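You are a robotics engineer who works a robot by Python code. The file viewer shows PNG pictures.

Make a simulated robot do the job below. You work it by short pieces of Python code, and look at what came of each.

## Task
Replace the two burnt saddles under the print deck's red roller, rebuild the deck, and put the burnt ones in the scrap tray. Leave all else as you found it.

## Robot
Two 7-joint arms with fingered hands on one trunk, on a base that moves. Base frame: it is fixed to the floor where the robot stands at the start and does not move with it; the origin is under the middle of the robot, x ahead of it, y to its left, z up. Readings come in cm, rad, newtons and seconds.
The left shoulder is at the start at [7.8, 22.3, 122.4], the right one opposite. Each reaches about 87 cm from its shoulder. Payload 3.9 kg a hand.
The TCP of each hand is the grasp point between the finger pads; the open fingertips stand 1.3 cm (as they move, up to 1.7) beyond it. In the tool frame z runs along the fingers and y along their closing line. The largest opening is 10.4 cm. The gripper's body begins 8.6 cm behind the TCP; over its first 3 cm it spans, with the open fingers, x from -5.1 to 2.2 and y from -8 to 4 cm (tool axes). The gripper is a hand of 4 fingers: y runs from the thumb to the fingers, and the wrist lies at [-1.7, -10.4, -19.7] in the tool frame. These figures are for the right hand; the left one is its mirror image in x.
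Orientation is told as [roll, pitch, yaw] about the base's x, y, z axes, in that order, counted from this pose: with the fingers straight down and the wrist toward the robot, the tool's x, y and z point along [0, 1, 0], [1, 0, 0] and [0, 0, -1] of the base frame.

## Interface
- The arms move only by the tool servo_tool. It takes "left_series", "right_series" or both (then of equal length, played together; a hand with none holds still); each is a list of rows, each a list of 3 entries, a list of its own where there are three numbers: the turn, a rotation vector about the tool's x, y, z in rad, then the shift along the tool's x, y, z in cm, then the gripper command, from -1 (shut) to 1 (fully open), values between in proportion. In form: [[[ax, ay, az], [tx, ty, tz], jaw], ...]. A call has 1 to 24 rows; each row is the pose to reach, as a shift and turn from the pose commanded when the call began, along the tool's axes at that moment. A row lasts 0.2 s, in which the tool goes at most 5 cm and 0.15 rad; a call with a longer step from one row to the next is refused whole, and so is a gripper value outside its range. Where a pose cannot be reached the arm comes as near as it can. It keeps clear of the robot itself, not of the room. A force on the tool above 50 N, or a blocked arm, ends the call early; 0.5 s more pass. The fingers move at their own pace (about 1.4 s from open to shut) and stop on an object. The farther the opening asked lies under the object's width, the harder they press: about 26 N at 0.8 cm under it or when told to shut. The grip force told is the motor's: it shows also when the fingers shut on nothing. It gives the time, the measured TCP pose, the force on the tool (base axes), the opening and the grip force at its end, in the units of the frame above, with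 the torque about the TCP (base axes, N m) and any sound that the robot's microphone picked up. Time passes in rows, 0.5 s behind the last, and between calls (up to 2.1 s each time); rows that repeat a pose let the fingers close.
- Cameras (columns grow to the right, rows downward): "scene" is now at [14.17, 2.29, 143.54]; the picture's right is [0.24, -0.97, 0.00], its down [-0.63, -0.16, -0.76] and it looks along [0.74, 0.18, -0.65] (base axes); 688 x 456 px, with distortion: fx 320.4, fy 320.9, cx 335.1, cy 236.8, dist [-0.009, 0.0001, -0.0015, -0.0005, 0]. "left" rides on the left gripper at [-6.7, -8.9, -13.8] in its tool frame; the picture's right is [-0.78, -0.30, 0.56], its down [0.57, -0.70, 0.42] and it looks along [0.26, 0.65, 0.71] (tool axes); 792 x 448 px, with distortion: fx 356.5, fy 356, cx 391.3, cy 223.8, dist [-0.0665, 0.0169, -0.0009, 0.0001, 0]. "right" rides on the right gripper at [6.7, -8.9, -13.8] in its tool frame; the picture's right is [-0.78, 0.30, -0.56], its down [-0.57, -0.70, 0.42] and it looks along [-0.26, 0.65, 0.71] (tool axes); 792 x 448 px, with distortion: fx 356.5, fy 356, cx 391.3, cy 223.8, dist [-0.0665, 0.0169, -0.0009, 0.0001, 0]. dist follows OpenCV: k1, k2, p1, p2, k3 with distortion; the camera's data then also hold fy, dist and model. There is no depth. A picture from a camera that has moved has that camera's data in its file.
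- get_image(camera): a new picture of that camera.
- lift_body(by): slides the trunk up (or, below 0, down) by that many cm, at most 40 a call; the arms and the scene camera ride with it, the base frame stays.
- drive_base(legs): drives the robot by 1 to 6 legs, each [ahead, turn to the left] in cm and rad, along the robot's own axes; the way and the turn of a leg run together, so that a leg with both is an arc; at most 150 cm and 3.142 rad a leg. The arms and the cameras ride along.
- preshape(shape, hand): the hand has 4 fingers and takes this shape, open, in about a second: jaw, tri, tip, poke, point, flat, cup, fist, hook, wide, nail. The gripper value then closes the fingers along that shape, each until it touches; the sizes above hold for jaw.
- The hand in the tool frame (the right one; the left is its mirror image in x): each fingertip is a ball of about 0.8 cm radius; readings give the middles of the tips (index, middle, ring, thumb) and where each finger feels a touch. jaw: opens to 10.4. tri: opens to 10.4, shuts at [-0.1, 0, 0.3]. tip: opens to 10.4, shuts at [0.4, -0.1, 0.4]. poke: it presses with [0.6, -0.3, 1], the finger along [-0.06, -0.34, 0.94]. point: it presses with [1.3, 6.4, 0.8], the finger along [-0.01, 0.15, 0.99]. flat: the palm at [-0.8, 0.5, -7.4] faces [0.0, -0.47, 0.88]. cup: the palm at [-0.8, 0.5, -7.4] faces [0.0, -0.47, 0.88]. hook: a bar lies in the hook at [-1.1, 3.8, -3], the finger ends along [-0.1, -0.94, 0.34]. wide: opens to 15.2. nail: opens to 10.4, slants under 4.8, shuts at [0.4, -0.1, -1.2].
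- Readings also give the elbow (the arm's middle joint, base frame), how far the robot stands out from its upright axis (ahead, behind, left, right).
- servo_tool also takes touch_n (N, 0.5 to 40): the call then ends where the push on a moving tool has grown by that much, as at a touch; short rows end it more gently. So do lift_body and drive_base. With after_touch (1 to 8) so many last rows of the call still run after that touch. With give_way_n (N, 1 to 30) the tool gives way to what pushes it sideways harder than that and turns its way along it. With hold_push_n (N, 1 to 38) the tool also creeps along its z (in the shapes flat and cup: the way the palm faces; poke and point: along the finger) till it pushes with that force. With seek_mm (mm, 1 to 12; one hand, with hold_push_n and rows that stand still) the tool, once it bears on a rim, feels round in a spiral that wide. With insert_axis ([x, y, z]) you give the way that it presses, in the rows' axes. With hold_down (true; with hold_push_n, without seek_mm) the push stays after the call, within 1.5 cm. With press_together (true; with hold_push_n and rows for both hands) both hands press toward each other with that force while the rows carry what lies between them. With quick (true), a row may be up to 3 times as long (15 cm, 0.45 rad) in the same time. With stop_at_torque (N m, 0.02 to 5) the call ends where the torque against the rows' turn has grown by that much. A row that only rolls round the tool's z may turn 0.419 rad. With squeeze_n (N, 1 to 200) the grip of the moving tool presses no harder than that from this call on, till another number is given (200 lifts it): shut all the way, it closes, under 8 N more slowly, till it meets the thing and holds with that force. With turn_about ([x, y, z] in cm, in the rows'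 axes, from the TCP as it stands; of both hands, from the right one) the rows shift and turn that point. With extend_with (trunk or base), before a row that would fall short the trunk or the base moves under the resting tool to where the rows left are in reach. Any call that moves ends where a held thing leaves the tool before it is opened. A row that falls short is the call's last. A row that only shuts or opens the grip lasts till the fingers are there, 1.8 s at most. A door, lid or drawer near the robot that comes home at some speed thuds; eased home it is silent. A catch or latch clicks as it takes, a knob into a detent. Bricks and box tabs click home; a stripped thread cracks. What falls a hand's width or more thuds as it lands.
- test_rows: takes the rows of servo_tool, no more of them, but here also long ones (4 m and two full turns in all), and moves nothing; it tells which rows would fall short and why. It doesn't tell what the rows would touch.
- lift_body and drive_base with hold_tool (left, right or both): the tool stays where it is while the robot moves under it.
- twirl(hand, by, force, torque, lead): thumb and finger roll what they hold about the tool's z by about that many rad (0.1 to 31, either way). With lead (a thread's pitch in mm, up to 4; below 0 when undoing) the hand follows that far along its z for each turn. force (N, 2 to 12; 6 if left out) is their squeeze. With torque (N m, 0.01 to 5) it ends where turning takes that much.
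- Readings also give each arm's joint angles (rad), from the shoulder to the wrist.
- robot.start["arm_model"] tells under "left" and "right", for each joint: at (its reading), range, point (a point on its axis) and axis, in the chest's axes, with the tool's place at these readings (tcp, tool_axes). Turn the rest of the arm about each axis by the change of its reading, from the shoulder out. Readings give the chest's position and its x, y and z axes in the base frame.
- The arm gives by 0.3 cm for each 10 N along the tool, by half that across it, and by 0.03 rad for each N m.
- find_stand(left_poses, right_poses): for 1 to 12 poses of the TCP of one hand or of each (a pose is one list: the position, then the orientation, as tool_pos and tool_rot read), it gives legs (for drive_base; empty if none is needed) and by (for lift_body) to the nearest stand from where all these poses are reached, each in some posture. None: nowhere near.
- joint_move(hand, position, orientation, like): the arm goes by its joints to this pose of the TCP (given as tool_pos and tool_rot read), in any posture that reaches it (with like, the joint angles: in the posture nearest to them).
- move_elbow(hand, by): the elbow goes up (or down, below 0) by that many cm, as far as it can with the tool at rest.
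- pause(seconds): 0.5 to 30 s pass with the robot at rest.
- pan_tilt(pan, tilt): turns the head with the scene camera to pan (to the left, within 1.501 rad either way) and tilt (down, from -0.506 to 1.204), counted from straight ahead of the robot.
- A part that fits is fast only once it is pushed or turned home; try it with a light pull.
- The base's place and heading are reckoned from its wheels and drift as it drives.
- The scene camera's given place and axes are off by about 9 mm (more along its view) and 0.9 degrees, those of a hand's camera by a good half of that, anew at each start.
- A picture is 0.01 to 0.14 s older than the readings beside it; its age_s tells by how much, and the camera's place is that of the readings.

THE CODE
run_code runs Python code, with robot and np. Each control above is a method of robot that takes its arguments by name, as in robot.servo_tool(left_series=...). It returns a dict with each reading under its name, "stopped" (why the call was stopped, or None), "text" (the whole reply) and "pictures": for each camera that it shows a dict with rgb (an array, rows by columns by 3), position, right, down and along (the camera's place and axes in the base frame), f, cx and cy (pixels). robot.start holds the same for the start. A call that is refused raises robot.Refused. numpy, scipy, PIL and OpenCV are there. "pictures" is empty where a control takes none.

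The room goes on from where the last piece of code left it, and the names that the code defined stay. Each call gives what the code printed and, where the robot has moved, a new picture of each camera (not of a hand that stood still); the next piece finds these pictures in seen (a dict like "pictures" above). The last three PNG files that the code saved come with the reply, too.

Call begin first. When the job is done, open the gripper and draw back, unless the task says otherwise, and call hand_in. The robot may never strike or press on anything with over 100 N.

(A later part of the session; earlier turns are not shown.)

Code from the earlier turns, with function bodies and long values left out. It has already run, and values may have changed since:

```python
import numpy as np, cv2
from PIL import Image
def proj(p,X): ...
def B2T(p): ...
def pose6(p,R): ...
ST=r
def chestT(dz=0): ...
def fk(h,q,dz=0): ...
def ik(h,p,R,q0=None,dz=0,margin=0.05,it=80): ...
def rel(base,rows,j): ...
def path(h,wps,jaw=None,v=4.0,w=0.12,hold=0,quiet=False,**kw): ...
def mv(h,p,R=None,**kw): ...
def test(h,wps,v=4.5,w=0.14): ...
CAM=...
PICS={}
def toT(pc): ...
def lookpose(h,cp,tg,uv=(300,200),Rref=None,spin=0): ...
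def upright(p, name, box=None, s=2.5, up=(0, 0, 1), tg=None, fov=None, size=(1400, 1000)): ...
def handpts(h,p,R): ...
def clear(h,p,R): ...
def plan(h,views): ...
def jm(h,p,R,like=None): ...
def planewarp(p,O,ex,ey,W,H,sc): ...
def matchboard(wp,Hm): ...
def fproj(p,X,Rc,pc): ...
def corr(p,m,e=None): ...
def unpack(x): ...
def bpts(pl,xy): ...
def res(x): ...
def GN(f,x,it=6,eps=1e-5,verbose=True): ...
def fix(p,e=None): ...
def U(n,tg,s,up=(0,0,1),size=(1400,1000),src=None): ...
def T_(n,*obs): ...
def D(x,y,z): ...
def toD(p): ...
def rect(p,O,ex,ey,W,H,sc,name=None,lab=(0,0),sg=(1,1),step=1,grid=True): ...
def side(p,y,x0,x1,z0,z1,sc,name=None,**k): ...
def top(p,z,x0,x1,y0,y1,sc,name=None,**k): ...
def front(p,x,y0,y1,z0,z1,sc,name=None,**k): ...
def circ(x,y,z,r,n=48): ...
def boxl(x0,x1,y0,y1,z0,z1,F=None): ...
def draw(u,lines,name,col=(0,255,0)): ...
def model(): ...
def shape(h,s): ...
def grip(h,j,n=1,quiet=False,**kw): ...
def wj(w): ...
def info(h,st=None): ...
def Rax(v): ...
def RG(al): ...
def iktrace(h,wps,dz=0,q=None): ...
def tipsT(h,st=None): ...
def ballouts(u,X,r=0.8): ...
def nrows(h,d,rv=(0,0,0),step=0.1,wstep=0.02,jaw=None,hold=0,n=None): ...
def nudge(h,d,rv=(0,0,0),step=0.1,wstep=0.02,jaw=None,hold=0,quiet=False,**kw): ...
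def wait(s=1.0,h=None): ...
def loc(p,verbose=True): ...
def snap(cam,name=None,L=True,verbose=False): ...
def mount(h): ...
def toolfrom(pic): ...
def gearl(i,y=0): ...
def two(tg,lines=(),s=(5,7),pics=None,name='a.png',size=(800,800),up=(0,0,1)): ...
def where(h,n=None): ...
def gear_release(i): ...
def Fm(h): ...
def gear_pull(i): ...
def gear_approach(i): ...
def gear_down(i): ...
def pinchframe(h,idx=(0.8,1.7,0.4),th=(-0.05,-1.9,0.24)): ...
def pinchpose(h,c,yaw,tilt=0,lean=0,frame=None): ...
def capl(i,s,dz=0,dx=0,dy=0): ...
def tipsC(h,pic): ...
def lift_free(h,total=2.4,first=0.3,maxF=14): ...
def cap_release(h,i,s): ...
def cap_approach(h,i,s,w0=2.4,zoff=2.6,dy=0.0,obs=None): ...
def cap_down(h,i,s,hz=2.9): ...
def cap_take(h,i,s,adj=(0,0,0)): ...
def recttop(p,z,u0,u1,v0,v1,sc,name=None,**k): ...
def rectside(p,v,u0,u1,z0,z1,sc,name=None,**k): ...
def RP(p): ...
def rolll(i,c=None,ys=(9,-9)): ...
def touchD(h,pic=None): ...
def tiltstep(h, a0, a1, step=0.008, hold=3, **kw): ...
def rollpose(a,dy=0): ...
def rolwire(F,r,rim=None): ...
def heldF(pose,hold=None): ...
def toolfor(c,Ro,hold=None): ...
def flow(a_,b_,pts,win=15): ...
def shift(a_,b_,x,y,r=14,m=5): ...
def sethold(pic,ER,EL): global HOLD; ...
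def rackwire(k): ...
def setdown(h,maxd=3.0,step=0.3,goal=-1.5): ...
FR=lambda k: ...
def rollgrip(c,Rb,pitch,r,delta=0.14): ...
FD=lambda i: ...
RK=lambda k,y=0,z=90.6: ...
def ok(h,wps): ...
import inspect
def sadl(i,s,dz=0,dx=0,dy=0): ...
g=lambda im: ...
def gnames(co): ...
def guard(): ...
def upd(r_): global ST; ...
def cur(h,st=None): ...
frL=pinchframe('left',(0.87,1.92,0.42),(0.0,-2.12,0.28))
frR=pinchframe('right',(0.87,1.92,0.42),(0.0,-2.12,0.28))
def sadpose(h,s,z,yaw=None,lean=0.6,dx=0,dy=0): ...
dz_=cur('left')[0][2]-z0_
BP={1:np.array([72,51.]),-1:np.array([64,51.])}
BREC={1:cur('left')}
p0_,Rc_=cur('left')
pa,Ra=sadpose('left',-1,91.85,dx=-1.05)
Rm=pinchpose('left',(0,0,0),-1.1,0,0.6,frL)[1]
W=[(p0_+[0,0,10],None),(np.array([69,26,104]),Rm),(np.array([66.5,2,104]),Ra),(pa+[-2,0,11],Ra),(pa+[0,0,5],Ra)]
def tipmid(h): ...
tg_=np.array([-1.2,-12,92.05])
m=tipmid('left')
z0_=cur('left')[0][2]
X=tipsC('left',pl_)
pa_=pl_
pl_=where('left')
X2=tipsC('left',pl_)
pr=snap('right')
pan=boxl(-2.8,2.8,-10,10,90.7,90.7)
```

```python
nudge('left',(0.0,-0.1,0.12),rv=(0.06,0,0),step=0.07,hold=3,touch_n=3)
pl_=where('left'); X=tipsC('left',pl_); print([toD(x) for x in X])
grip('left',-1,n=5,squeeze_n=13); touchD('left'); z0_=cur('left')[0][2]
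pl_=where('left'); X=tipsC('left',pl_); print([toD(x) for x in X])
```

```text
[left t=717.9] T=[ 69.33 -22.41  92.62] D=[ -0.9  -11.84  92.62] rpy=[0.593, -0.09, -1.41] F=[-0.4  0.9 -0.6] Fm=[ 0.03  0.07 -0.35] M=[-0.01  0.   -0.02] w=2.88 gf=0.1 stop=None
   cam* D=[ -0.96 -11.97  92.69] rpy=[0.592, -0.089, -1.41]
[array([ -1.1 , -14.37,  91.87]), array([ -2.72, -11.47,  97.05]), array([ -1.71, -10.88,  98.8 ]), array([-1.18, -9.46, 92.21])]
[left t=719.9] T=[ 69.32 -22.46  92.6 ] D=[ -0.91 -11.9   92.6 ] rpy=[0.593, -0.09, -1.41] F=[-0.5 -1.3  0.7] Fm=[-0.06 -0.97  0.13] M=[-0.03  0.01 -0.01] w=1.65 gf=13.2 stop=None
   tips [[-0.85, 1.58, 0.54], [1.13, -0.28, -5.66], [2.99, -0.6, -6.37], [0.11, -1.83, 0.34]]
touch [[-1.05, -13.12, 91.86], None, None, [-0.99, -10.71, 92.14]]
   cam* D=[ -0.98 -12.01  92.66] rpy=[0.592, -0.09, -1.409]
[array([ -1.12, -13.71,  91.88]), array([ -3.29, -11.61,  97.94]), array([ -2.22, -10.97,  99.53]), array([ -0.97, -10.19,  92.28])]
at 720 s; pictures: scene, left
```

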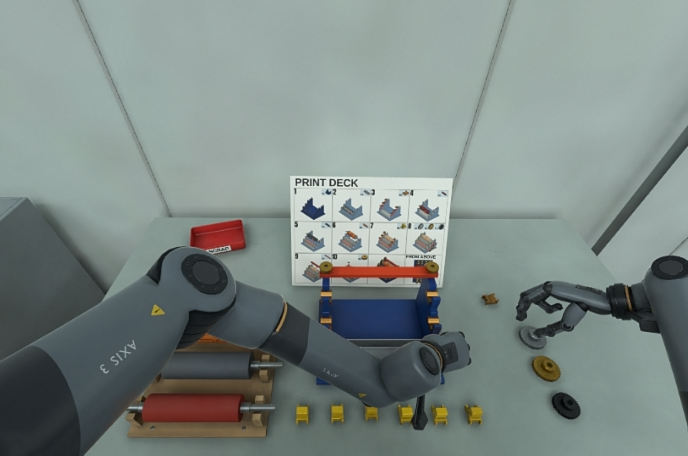

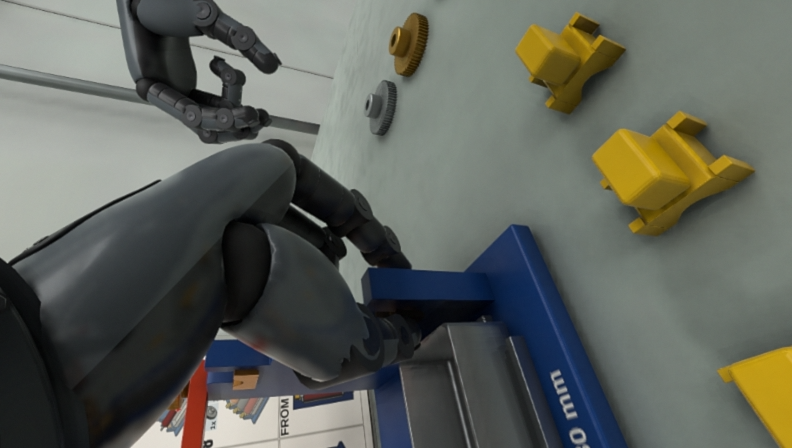

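```python
def tipgap(h):
    t_=np.array(ST[h+'_fingertips']); return float(np.linalg.norm(t_[0]-t_[3]))
for k in range(3):
    nudge('left',(0,0,0.3),step=0.08,hold=3,touch_n=10); f_=Fm('left'); touchD('left'); print(tipgap('left'))
    assert f_[2]>-9 and tipgap('left')>3.2
nudge('left',(0,0,1.3),step=0.1,hold=3,touch_n=5)
assert not ST['stopped'] and tipgap('left')>3.2
nudge('left',(-0.2,0,2.0),step=0.2,hold=4,touch_n=5); touchD('left')
pl_=where('left'); pr=snap('right'); X=tipsC('left',pl_); dz_=cur('left')[0][2]-z0_; print(dz_)
two(D(0,-12,94),lambda u:ballouts(u,X)+sadl(0,-1,dz_,-0.2),s=(6,3.5),name='a.png')
side(pr,-12.8,-4,6,89,98,90,'b.png');
```

```text
[left t=721.5] T=[ 69.28 -22.54  93.04] D=[ -0.95 -11.98  93.04] rpy=[0.593, -0.09, -1.41] F=[-1.1 -0.1 -0.5] Fm=[-1.05 -0.65 -1.3 ] M=[-0.01  0.02  0.01] w=1.62 gf=12.7 stop=None
touch [[-1.07, -13.09, 92.38], None, None, [-1.1, -10.91, 92.64]]
3.4312971308238525
[left t=723.1] T=[ 69.28 -22.61  93.34] D=[ -0.95 -12.04  93.34] rpy=[0.593, -0.09, -1.41] F=[-0.4 -0.2 -0.5] Fm=[-0.12 -0.45 -0.35] M=[ 0.01 -0.    0.02] w=1.7 gf=13.0 stop=None
touch [[-1.14, -13.27, 92.67], None, None, [-1.05, -10.73, 92.91]]
3.4586702647115697
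[left t=724.7] T=[ 69.35 -22.5   93.43] D=[ -0.88 -11.94  93.43] rpy=[0.593, -0.09, -1.41] F=[-0.1 -0.4 -0.5] Fm=[ 0.08 -0.21 -0.77] M=[ 0.03  0.   -0.03] w=1.71 gf=12.7 stop=None
touch [[-1.07, -13.04, 92.81], None, None, [-0.98, -10.62, 92.99]]
3.4281919432843897
[left t=728.7] T=[ 69.24 -22.63  94.83] D=[ -0.99 -12.06  94.83] rpy=[0.593, -0.09, -1.41] F=[ 1.8  1.7 -0.1] Fm=[ 1.03  0.03 -0.31] M=[0.01 0.01 0.  ] w=1.71 gf=13.0 stop=None
[left t=731.8] T=[ 69.05 -22.55  96.87] D=[ -1.18 -11.98  96.87] rpy=[0.593, -0.09, -1.41] F=[ 0.2 -0.4 -1.2] Fm=[ 0.18  0.12 -0.47] M=[-0.02  0.09 -0.01] w=1.71 gf=13.7 stop=None
touch [[-1.33, -13.02, 96.26], None, None, [-1.33, -10.7, 96.46]]
   cam* D=[ -1.24 -12.05  96.82] rpy=[0.594, -0.089, -1.408]
4.27000000000001
at 732 s; pictures: scene, left, a.png, b.png
```

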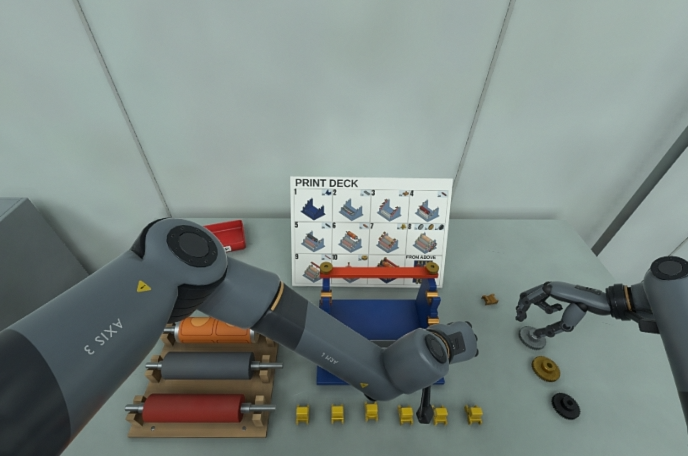

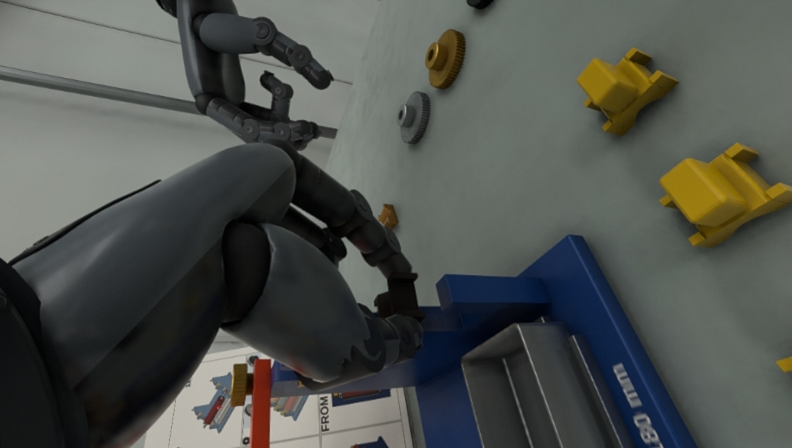

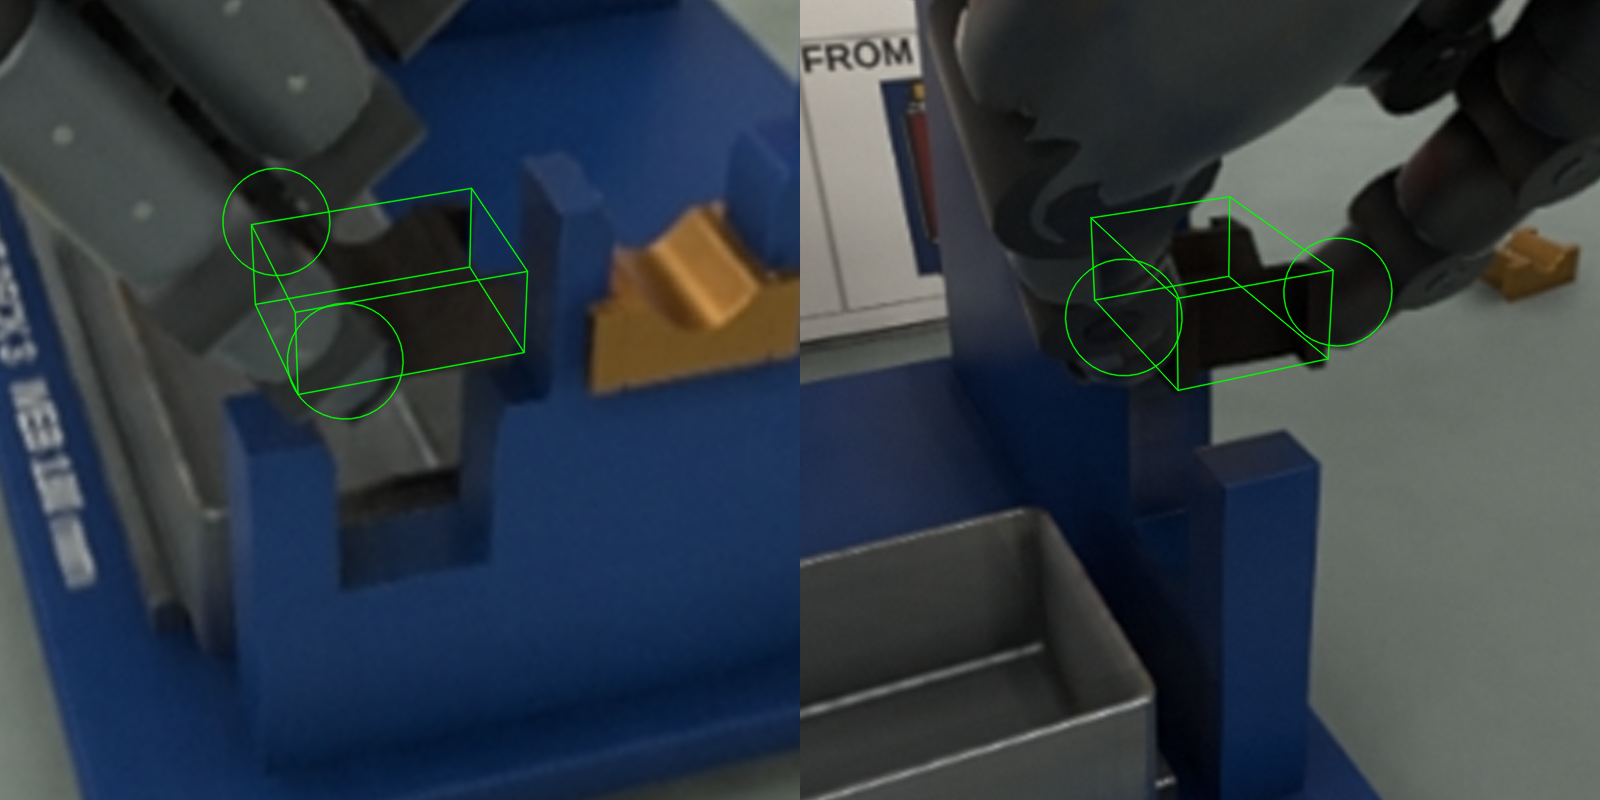

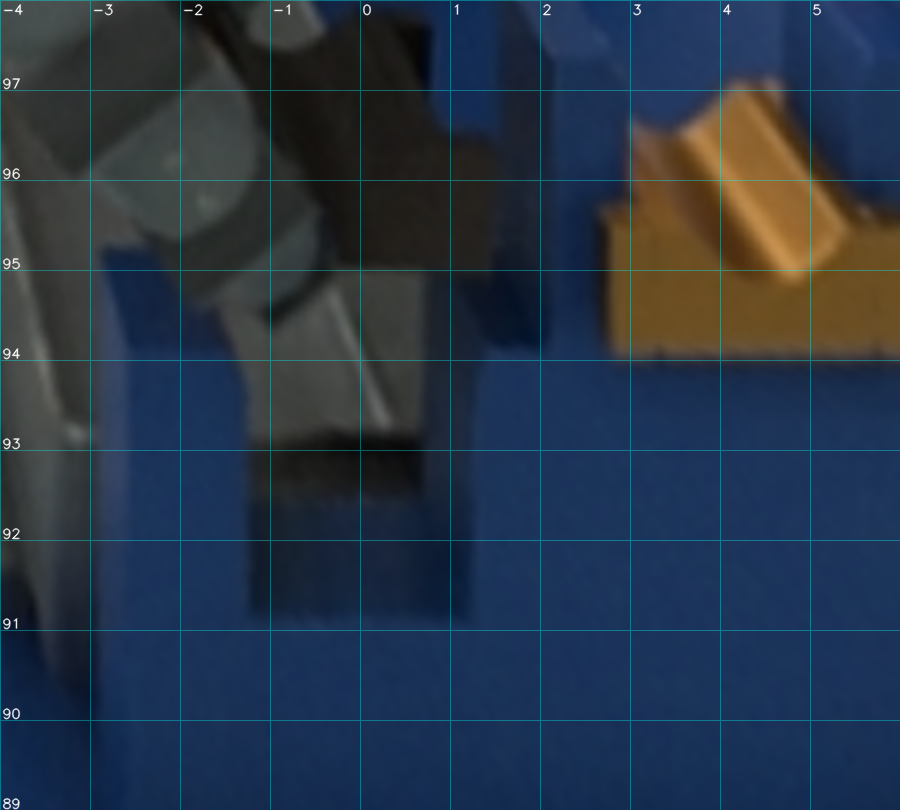

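```python
p0_,Rc_=cur('left')
pb,Rb=pinchpose('left',np.r_[BP[-1]+[-1,0],87.1],-0.8,0,0.6,frL)
W=[(p0_+[-1.5,0,1],None),(p0_+[-2.5,0,7],None),(np.array([66.5,2,104]),Ra),(np.array([67,26,103]),Rm),(pb+[0,0,13],Rb),(pb+[0,0,2],Rb)]
assert ok('left',W+[(pb,Rb)])
path('left',W[:4],v=2.0,w=0.06,hold=1); print(ST['left_joint angles'],B2T(ST['left_elbow']))
assert tipgap('left')>3.2 and not ST['stopped'] and ok('left',W[4:])
path('left',W[4:5],v=2.0,w=0.06,hold=2)
assert tipgap('left')>3.2 and not ST['stopped']
path('left',[(pb+[0,0,1.2],Rb)],v=1.0,hold=2,touch_n=4)
nudge('left',(0,0,-1.6),step=0.07,touch_n=2); wait(0.6,'left')
X=tipsT('left'); print(X[0],X[3]); p_,R_=cur('left'); print([None if t is None else (p_+R_@np.array(t)).round(2) for t in ST['left_touch']])
assert Fm('left')[2]>0
BREC[-1]=cur('left'); PICS['b-1_down']=snap('left',L=False)
grip('left',wj(3.4),n=2); nudge('left',(0,0,4),step=0.5,hold=2)
PICS['b-1_lies']=snap('left',L=False)
```

```text
[left t=739.7] T=[ 66.66  26.2  102.93] D=[ -3.16  36.79 102.93] rpy=[0.582, -0.151, -0.938] F=[-0.1  0.2 -0.2] M=[0.   0.04 0.01] w=1.71 gf=12.4 stop=None
[1.089, 1.728, -2.03, 2.213, -0.963, -0.475, 1.676] [ 36.31  50.31 142.72]
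[left t=742.8] T=[ 63.1   51.15 100.79] D=[ -6.5   61.77 100.79] rpy=[0.585, -0.148, -0.639] F=[ 0.5  0.3 -0.5] Fm=[ 0.07  0.16 -0.32] M=[-0.   -0.01 -0.01] w=1.67 gf=13.2 stop=None
[left t=748.2] T=[63.04 51.08 88.88] D=[-6.57 61.7  88.88] rpy=[0.584, -0.147, -0.645] F=[ 0.4 -0.  -0.4] Fm=[ 0.14 -0.28 -0.65] M=[-0.03  0.01 -0.02] w=1.69 gf=13.3 stop=None
   >> stopped in row 20 (left hand): the force on the tool changed by as much as was asked; the commanded pose now lies on the row's line, as far along as the tool got
[left t=752.7] T=[63.25 51.08 87.63] D=[-6.36 61.7  87.63] rpy=[0.587, -0.145, -0.647] F=[ 0.4 -0.7 -0.7] M=[-0.    0.03 -0.02] w=1.69 gf=12.5 stop=stopped in row 20 (left hand): the force on the tool changed by as much as was asked; the commanded pose now lies on the row's line, as far along as the tool got
[left t=753.3] T=[63.25 51.08 87.63] D=[-6.36 61.7  87.63] rpy=[0.587, -0.145, -0.647] F=[-0.4  1.2  0.2] Fm=[-0.22  0.04  0.41] M=[-0.02  0.04  0.03] w=1.69 gf=13.1 stop=None
[64.26 49.78 87.02] [61.87 52.34 87.09]
[array([63.9 , 50.08, 87.04]), None, None, array([62.34, 51.91, 87.15])]
[left t=755.0] T=[63.32 50.86 87.78] D=[-6.29 61.48 87.78] rpy=[0.587, -0.146, -0.648] F=[ 1.3 -1.   3.4] Fm=[ 0.3  -0.41  1.42] M=[0.06 0.08 0.  ] w=3.78 gf=0.0 stop=None
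   tips [[-0.97, 2.45, 0.38], [1.1, -0.28, -4.64], [3.04, -0.76, -5.4], [0.06, -2.95, 0.35]]
[left t=757.1] T=[63.11 51.12 91.84] D=[-6.5  61.74 91.84] rpy=[0.587, -0.148, -0.648] F=[0.1 0.1 0.1] Fm=[-0.16  0.2   0.6 ] M=[ 0.01 -0.   -0.02] w=3.53 gf=0.0 stop=None
at 757 s; pictures: scene, left
```

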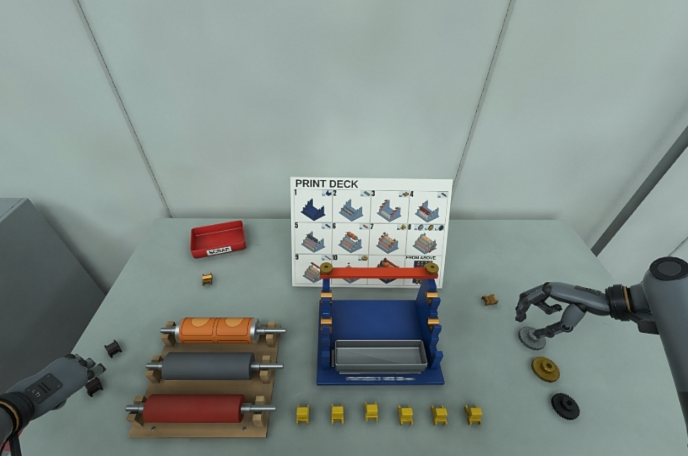

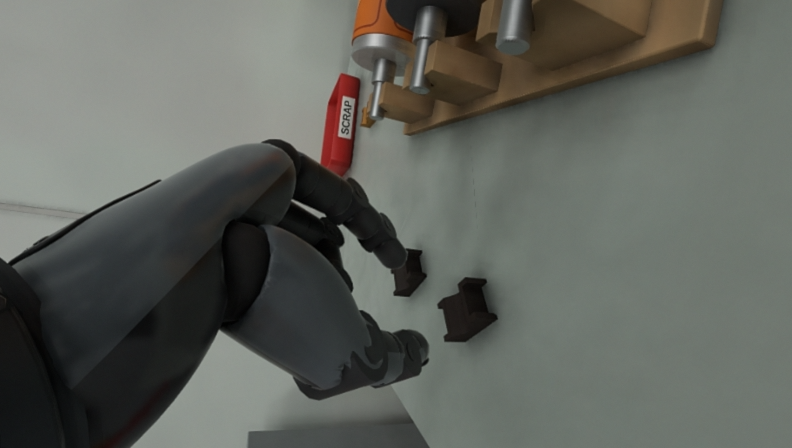

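```python
sc=snap('scene','s11')
ims=[]
for k in PICS:
    pc=PICS[k]
    if 'cam' not in pc or 'dist' not in pc: continue
    Xs=np.array([93.5,35.5,87]); dd=(Xs-pc['position'])@np.array(pc['along'])
    if dd>0:
        uv=proj(pc,Xs)[0]
        if 5<uv[0]<pc['rgb'].shape[1]-5 and 5<uv[1]<pc['rgb'].shape[0]-5: print(k,pc['cam'],uv.round(0),round(np.linalg.norm(Xs-pc['position']),1),np.round(pc['position'],0),pc.get('loc'))
```

```text
s0 scene [189. 241.] 87.7 [ 36.   0. 143.] None
l0 left [451. 258.] 55.0 [ 65.  25. 133.] None
r6 right [132.  41.] 85.9 [ 64. -40. 115.] None
r7 right [217. 125.] 85.5 [ 70. -44. 108.] None
r9 right [221.  20.] 83.3 [ 62. -30. 128.] None
l2 left [258. 352.] 54.3 [ 62.  12. 124.] None
l3 left [227. 429.] 46.0 [ 60.  20. 114.] None
l5 left [357. 269.] 52.1 [ 62.  21. 126.] None
l6 left [384. 153.] 49.7 [ 62.  26. 124.] None
l7 left [516. 217.] 31.0 [ 76.  31. 112.] None
l9 left [239. 313.] 58.0 [ 72.   3. 130.] None
g3a right [203. 289.] 83.5 [ 82. -44. 110.] True
g3_on right [205. 286.] 81.3 [ 82. -42. 110.] True
g3_off right [203. 289.] 83.4 [ 82. -44. 110.] True
g1_off right [174. 281.] 83.0 [ 77. -44. 107.] True
g0_off right [145. 271.] 83.4 [ 73. -44. 103.] True
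c21_down right [595. 190.] 59.1 [ 49.  -1. 101.] None
c21_lies right [567. 200.] 60.3 [ 49.  -1. 105.] None
c11_down right [588. 154.] 63.6 [ 49.  -8. 101.] None
c11_lies right [564. 165.] 64.6 [ 49.  -8. 105.] None
c01_down right [579. 123.] 68.4 [ 50. -15. 101.] None
c01_lies right [556. 135.] 69.3 [ 50. -15. 105.] None
r11 right [422. 185.] 62.4 [ 65.  -5. 125.] True
o_lift left [196. 437.] 65.8 [ 66. -18. 112.] True
o_tiltR right [171. 309.] 78.6 [ 82. -35. 119.] True
o_rack left [342. 255.] 38.8 [ 64.  18. 104.] None
o_rack2 left [326. 238.] 37.3 [ 64.  17. 100.] None
o_lies left [352. 251.] 40.5 [ 62.  17. 104.] None
y_grip left [ 99. 345.] 63.2 [ 69. -18. 111.] True
y_air left [131. 344.] 64.8 [ 69. -18. 115.] True
y_air2 left [131. 344.] 64.8 [ 69. -18. 115.] True
y_air3 left [131. 344.] 64.8 [ 69. -18. 115.] True
l12 left [154. 337.] 67.0 [ 61. -18. 112.] True
r12 right [265. 205.] 98.0 [ 70. -51. 127.] True
d_grip left [113. 329.] 65.1 [ 61. -18. 106.] True
d_air left [143. 334.] 66.4 [ 61. -18. 110.] True
d_lies left [319. 150.] 53.0 [ 47.  19. 108.] None
l13 left [ 68. 426.] 44.6 [ 62.  19. 113.] True
r13 right [245.  34.] 85.5 [ 62. -41. 110.] True
s9 scene [205. 278.] 97.6 [ 36.  -0. 157.] True
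r14 right [249.  34.] 85.4 [ 62. -41. 110.] True
s10 scene [206. 278.] 97.9 [ 36.   0. 158.] True
r15 right [249.  34.] 85.3 [ 63. -41. 110.] True
l14 left [463. 116.] 43.5 [ 56.  46. 107.] None
b1_down left [352.  84.] 39.7 [56. 46. 94.] None
b1_lies left [386.  95.] 40.7 [56. 46. 98.] None
b-1_down left [337. 104.] 48.1 [47. 46. 94.] None
b-1_lies left [368. 112.] 48.8 [47. 46. 98.] None
s11 scene [207. 279.] 98.0 [ 36.   0. 158.] True
at 757 s; pictures: none, as the robot has not moved
```

```python
ims=[]
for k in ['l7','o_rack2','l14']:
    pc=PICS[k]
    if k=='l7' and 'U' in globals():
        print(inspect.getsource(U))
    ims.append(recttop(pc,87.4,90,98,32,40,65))
Image.fromarray(np.hstack(ims)).save('a.png')
```

```text
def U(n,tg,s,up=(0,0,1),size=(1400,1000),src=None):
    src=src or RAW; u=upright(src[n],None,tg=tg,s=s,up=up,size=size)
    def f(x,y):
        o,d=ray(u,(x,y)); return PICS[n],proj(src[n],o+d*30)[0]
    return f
at 757 s; pictures: a.png
```

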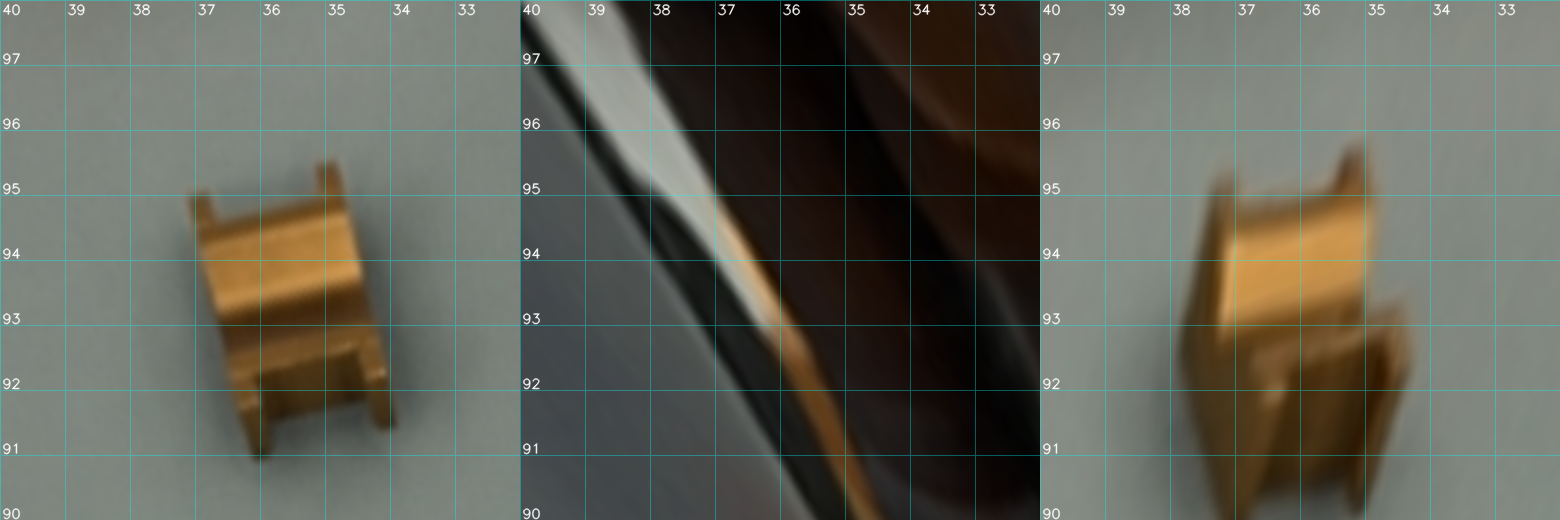

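```python
SPL=(np.array([93.6,35.58]),0.226)
def sparepose(h,c,ang,lean,z=87.05,off=1.2):
    # ang: direction of the saddle's long axis that will point to the deck's back
    e=np.array([np.cos(ang),np.sin(ang)])
    return pinchpose(h,np.r_[c-off*e,z],ang+(-np.pi/2 if h=='left' else np.pi/2),0,lean,frL if h=='left' else frR)
ql=np.array([0.68,0.97,-0.8,0.87,-0.83,0.74,1.04])
for lean in (0.45,0.55):
    ps,Rs=sparepose('left',SPL[0],SPL[1],lean); pa,Ra=sadpose('left',1,92.15,lean=lean,dx=-1.2)
    for dz in (-4,-8,-12,-16):
        q,e1,e2=ik('left',ps,Rs,q0=ql,dz=dz); print('spare',lean,dz,q.round(2),round(e1,2),round(e2,3),fk('left',q,dz)[2][3].round(1),(ps+Rs@CAM['left']['p']).round(1))
        q,e1,e2=ik('left',pa,Ra,q0=q,dz=dz); print('   slot',q.round(2),round(e1,2),round(e2,3),fk('left',q,dz)[2][3].round(1))
ps,Rs=sparepose('left',SPL[0],SPL[1],0.45)
print(robot.find_stand(left_poses=[pose6(ps,Rs),pose6(ps+[0,0,12],Rs)])['text'][:300])
```

```text
spare 0.45 -4 [ 0.76  0.64 -0.86  0.32 -0.74  0.82  0.86] 0.0 0.0 [ 51.2  35.  118.1] [78.  39.9 96.1]
   slot [ 1.48  0.86 -2.26  1.87 -0.75 -0.42  1.82] 0.0 0.0 [ 56.7  35.7 135.1]
spare 0.45 -8 [ 0.72  0.8  -0.87  0.6  -0.81  0.77  1.04] 0.0 0.0 [ 49.3  39.  115.6] [78.  39.9 96.1]
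   slot [ 0.8   1.03 -1.19  1.96 -2.29  0.5   2.91] 0.0 0.0 [ 48.1  43.1 120.2]
spare 0.45 -12 [ 0.72  0.91 -0.89  0.75 -0.85  0.76  1.16] 0.0 0.0 [ 48.4  41.4 113.5] [78.  39.9 96.1]
   slot [ 0.89  1.09 -1.2   2.03 -2.22  0.54  2.95] 0.0 0.0 [ 48.8  43.7 119.1]
spare 0.45 -16 [ 0.74  1.   -0.9   0.86 -0.88  0.76  1.27] 0.0 0.0 [ 47.9  43.  111.6] [78.  39.9 96.1]
   slot [ 0.96  1.14 -1.17  2.09 -2.12  0.59  2.95] 0.0 0.0 [ 49.   44.2 117.4]
spare 0.55 -4 [ 0.66  0.69 -0.78  0.51 -0.74  0.71  0.79] 0.0 0.0 [ 48.8  37.  116.9] [77.2 39.7 94.7]
   slot [ 1.22  0.95 -2.04  1.92 -0.65 -0.48  1.42] 0.0 0.0 [ 53.8  39.3 130. ]
spare 0.55 -8 [ 0.63  0.83 -0.8   0.71 -0.8   0.67  0.95] 0.0 0.0 [ 47.4  40.1 114.6] [77.2 39.7 94.7]
   slot [ 1.45  0.97 -2.19  2.02 -0.62 -0.51  1.53] 0.0 0.0 [ 55.   38.4 131.4]
spare 0.55 -12 [ 0.64  0.93 -0.82  0.86 -0.84  0.66  1.08] 0.0 0.0 [ 46.7  42.3 112.6] [77.2 39.7 94.7]
   slot [ 0.69  1.05 -1.02  2.09 -2.38  0.6   2.9 ] 0.0 0.0 [ 46.2  44.1 115.2]
spare 0.55 -16 [ 0.66  1.02 -0.83  0.96 -0.87  0.66  1.19] 0.0 0.0 [ 46.2  43.9 110.7] [77.2 39.7 94.7]
   slot [ 0.79  1.11 -1.02  2.15 -2.3   0.64  2.95] 0.0 0.0 [ 47.2  44.6 114.1]
legs: [[0.0, -1.571], [-15.0, 0.0], [0.0, 1.571]]
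by: -30.0
at 757 s; pictures: scene
```

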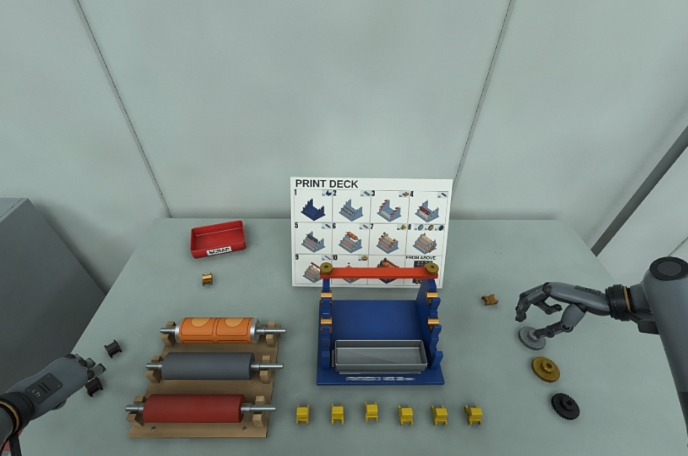

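```python
p0_,Rc_=cur('right'); W=[(p0_+[0,0,18],None)]
assert ok('right',W); path('right',W,v=3,hold=1)
p0_,Rc_=cur('left'); W=[(p0_+[0,0,10],None),(np.array([72,42,121]),None)]
assert ok('left',W); path('left',W,v=2.5,hold=1)
print(ST['left_joint angles'],B2T(ST['left_elbow']),ST['right_joint angles'],B2T(ST['right_elbow']))
upd(robot.lift_body(by=-14)); info('left'); info('right'); print(ST['chest position'])
ps,Rs=sparepose('left',SPL[0],SPL[1],0.45)
test('left',[(ps+[-3,0,14],Rs),(ps+[0,0,4],Rs),(ps,Rs)])
```

```text
[right t=758.8] T=[ 71.56 -41.18 117.69] D=[  1.17 -30.63 117.69] rpy=[0.463, -0.15, 0.6] F=[ 0.1 -0.8 -0.2] M=[ 0.04  0.04 -0.02] w=2.57 gf=0.1 stop=None
left hand would fall short: row 2 (row 2: joint 7 at its end (1 is at the shoulder); short by 7.5 cm and 0.0 rad; another posture of the arm reaches the last pose; with extend_with the robot looks for a place from which the rows are in reach)
Traceback (most recent call last):
  File "code123", line 4, in <module>
    assert ok('left',W); path('left',W,v=2.5,hold=1)
           ~~^^^^^^^^^^
AssertionError
at 759 s; pictures: scene, right
```

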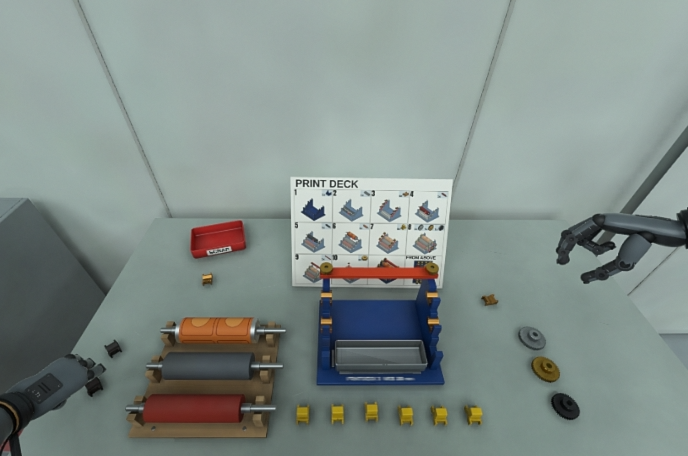

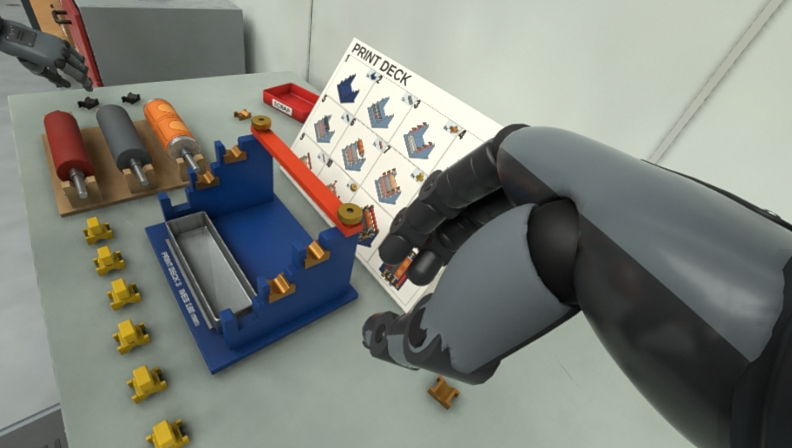

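```python
p0_,Rc_=cur('left'); W=[(p0_+[0,0,10],None),(np.array([66,40,108]),Rm)]
assert ok('left',W); path('left',W,v=2.5,w=0.07,hold=1)
print(ST['left_joint angles'],B2T(ST['left_elbow']))
ps,Rs=sparepose('left',SPL[0],SPL[1],0.45)
pt=np.array([86,36,118.])
qt,e1,e2=ik('left',pt,Rs,q0=ql); print(qt.round(2),e1,e2,fk('left',qt)[2][3])
def simjm(h,qt,n=12):
    q0=np.array(ST[h+'_joint angles'])
    for s_ in np.linspace(0,1,n):
        P_,R_,pts=fk(h,q0+(qt-q0)*s_); Xh,rad=handpts(h,P_,R_)
        print(round(s_,2),P_.round(0),'low',(Xh[:,2]-rad).min().round(1),'vmax',(Xh[:,1]+rad).max().round(0),'vmin',(Xh[:,1]-rad).min().round(0),'elbow',pts[3].round(0))
simjm('left',qt)
```

```text
[left t=761.7] T=[ 65.96  39.87 107.64] D=[ -3.74  50.47 107.64] rpy=[0.585, -0.143, -0.945] F=[-0.3  0.1 -0.5] M=[-0.03 -0.    0.02] w=3.53 gf=0.1 stop=None
[-0.091, 2.166, -0.67, 2.032, -2.011, -0.351, 3.025] [ 31.56  47.33 151.57]
[ 0.69  1.45 -0.8   1.38 -0.88  0.79  1.59] 0.0004003448053766914 1.001370310752414e-05 [ 40.76  49.25 136.3 ]
0.0 [ 66.  40. 108.] low 105.5 vmax 51.0 vmin 32.0 elbow [ 32.  47. 152.]
0.09 [ 69.  42. 109.] low 106.6 vmax 51.0 vmin 34.0 elbow [ 31.  48. 150.]
0.18 [ 72.  44. 109.] low 107.6 vmax 51.0 vmin 36.0 elbow [ 31.  49. 149.]
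0.27 [ 74.  46. 110.] low 108.3 vmax 51.0 vmin 37.0 elbow [ 31.  50. 147.]
0.36 [ 76.  47. 111.] low 108.7 vmax 52.0 vmin 38.0 elbow [ 32.  50. 145.]
0.45 [ 78.  47. 111.] low 109.1 vmax 52.0 vmin 38.0 elbow [ 33.  50. 144.]
0.55 [ 79.  47. 112.] low 109.5 vmax 52.0 vmin 38.0 elbow [ 33.  51. 142.]
0.64 [ 81.  46. 112.] low 110.1 vmax 52.0 vmin 37.0 elbow [ 35.  51. 141.]
0.73 [ 82.  44. 113.] low 111.1 vmax 52.0 vmin 36.0 elbow [ 36.  51. 139.]
0.82 [ 83.  42. 114.] low 112.4 vmax 52.0 vmin 33.0 elbow [ 37.  50. 138.]
0.91 [ 85.  39. 116.] low 114.3 vmax 51.0 vmin 31.0 elbow [ 39.  50. 137.]
1.0 [ 86.  36. 118.] low 116.0 vmax 51.0 vmin 28.0 elbow [ 41.  49. 136.]
at 762 s; pictures: scene, left
```

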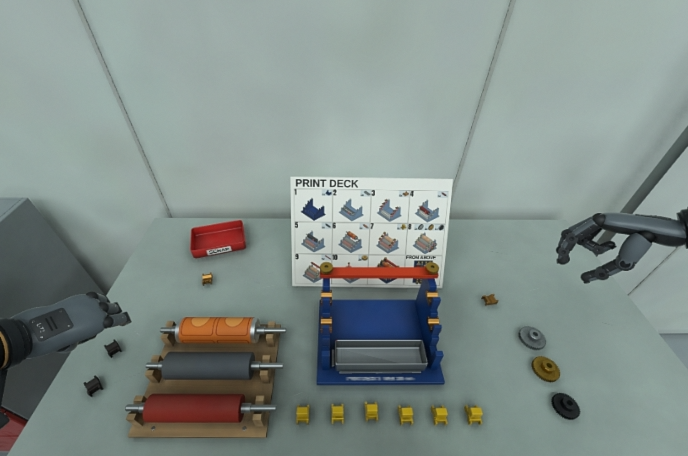

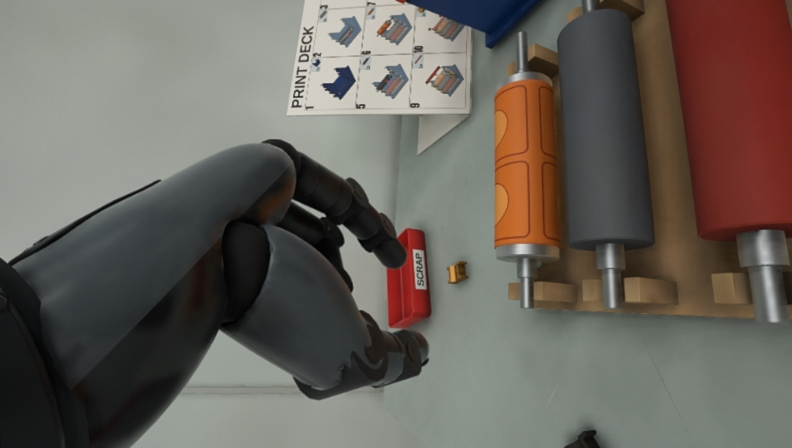

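```python
jm('left',pt,Rs,like=qt)
upd(robot.lift_body(by=-14)); info('left'); info('right'); print(ST['chest position'],B2T(ST['left_elbow']),B2T(ST['right_elbow']))
test('left',[(ps+[0,0,8],Rs),(ps+[0,0,4],Rs),(ps,Rs)])
pl_=where('left','l15')
recttop(pl_,87.4,90,98,32,40,90,'a.png');
```

```text
[left t=763.9] T=[ 85.94  36.03 118.14] D=[ 16.21  46.46 118.14] rpy=[0.434, -0.122, -1.17] F=[0.3 0.1 0. ] M=[0.02 0.02 0.02] w=3.52 gf=0.1 stop=None
[0.696, 1.452, -0.799, 1.377, -0.883, 0.799, 1.593]
[left t=766.2] T=[ 86.02  36.06 104.2 ] D=[ 16.28  46.49 104.2 ] rpy=[0.435, -0.121, -1.169] F=[-0.4  0.  -1. ] M=[-0.01  0.03  0.03] w=3.52 gf=0.2 stop=None
[right t=766.2] T=[ 71.64 -41.2  103.8 ] D=[  1.25 -30.66 103.8 ] rpy=[0.464, -0.149, 0.598] F=[-0.2  0.6  0.6] M=[-0.02 -0.05  0.  ] w=2.57 gf=0.1 stop=None
[21.11, 6.11, 123.18] [ 40.68  49.02 122.64] [ 36.11 -44.77 106.31]
every row is in reach
left fingertips at the last pose, as now bent (base frame): [[80.4, 57.2, 86.9], [78.0, 59.6, 91.9], [78.7, 60.9, 93.4], [77.8, 61.6, 86.8]]
   cam* D=[ 16.28  46.45 104.13] rpy=[0.435, -0.12, -1.169]
at 766 s; pictures: scene, right, left, a.png
```

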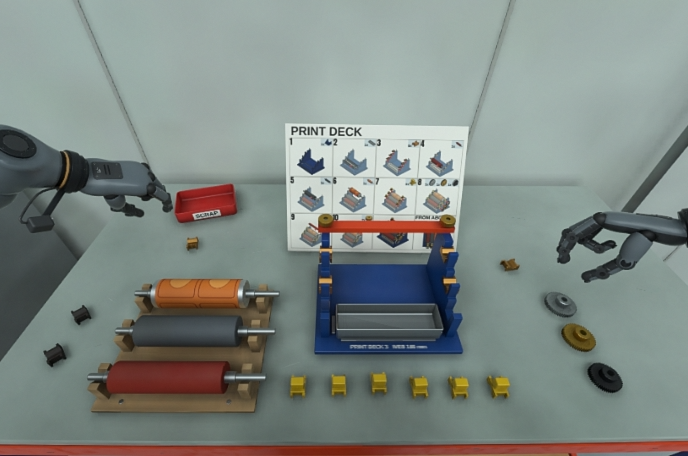

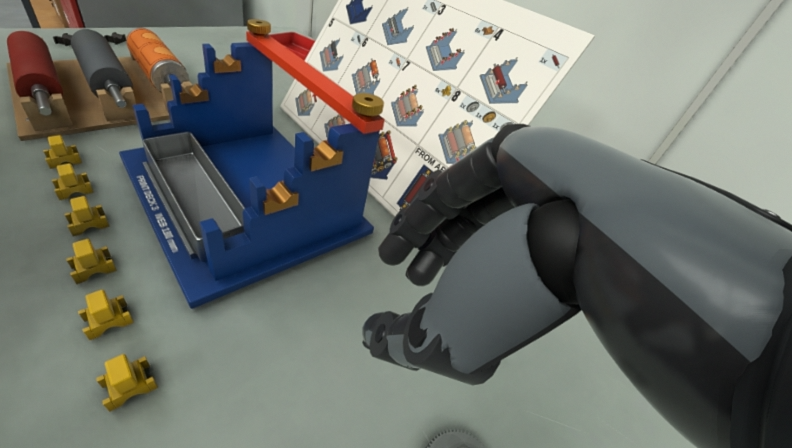

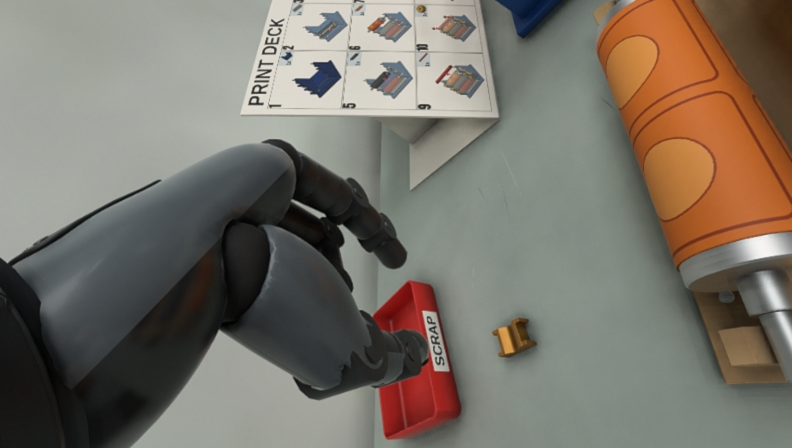

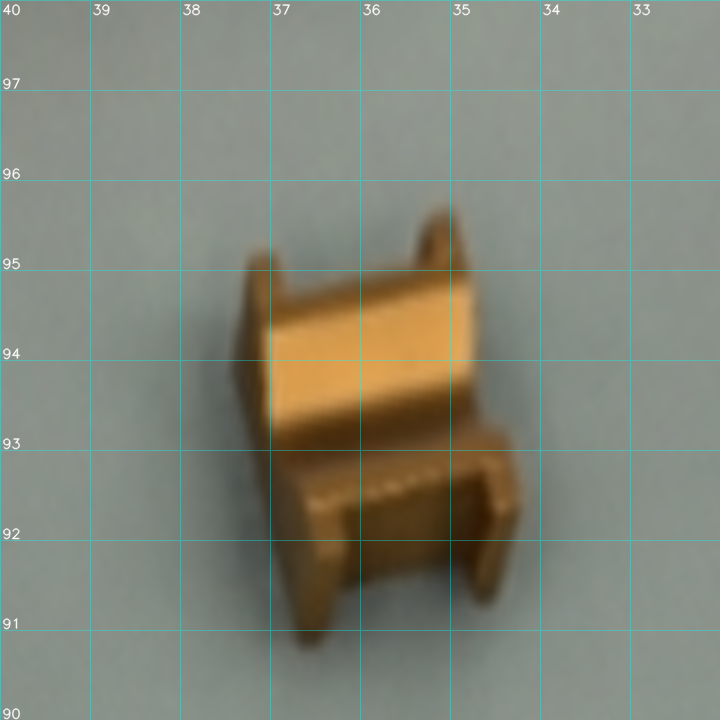

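```python
SPL=(np.array([93.7,35.7]),0.226)
ps,Rs=sparepose('left',SPL[0],SPL[1],0.45)
path('left',[(ps+[0,0,9],Rs)],v=2,hold=1,jaw=wj(3.4))
path('left',[(ps+[0,0,3],Rs)],v=0.8,hold=3,touch_n=4)
print(ST['left_joint angles'],B2T(ST['left_elbow']))
pl_=where('left','l16'); X=tipsC('left',pl_); print(X[0],X[3])
def sadwire(c,ang,zb=86.0,Ro=None):
    Ro=Rax([0,0,ang]) if Ro is None else Ro
    F_=lambda x,y,z: np.r_[c[:2],zb]+Ro@np.array([x,y,z],float)
    prof=[(-1.7,0),(-1.7,1.4),(-.87,1.4),(-.25,.8),(.25,.8),(.87,1.4),(1.7,1.4),(1.7,0),(-1.7,0)]
    L=[np.array([F_(x,y,z) for x,z in prof]) for y in(-1.2,1.2)]
    for z in (0,1.4):
        for s_ in(-1,1): L.append(np.array([F_(s_*1.7,-1.2,z),F_(s_*1.7,-.84,z),F_(s_*1.2,-.84,z),F_(s_*1.2,.84,z),F_(s_*1.7,.84,z),F_(s_*1.7,1.2,z)]))
    return L
two(np.r_[SPL[0],88],lambda u:ballouts(u,X)+sadwire(*SPL),s=(5,9),pics=(pl_,PICS['l15']),name='a.png')
```

```text
[left t=768.1] T=[92.75 35.52 96.34] D=[23.01 45.89 96.34] rpy=[0.433, -0.121, -1.169] F=[-0.1  0.1  0.7] M=[-0.03  0.02 -0.02] w=3.52 gf=0.0 stop=None
[left t=771.1] T=[92.85 35.34 90.59] D=[23.11 45.7  90.59] rpy=[0.441, -0.123, -1.169] F=[0.5 0.1 0.2] Fm=[-0.48 -0.06  0.07] M=[-0.02 -0.01  0.  ] w=3.52 gf=0.1 stop=None
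[0.75, 1.019, -0.88, 0.885, -0.899, 0.773, 1.299] [ 47.69  43.29 113.84]
   cam D=[23.1  45.8  90.61] rpy=[0.441, -0.124, -1.168]
[93.17 32.83 90.16] [91.96 37.8  90.01]
at 771 s; pictures: scene, left, a.png
```

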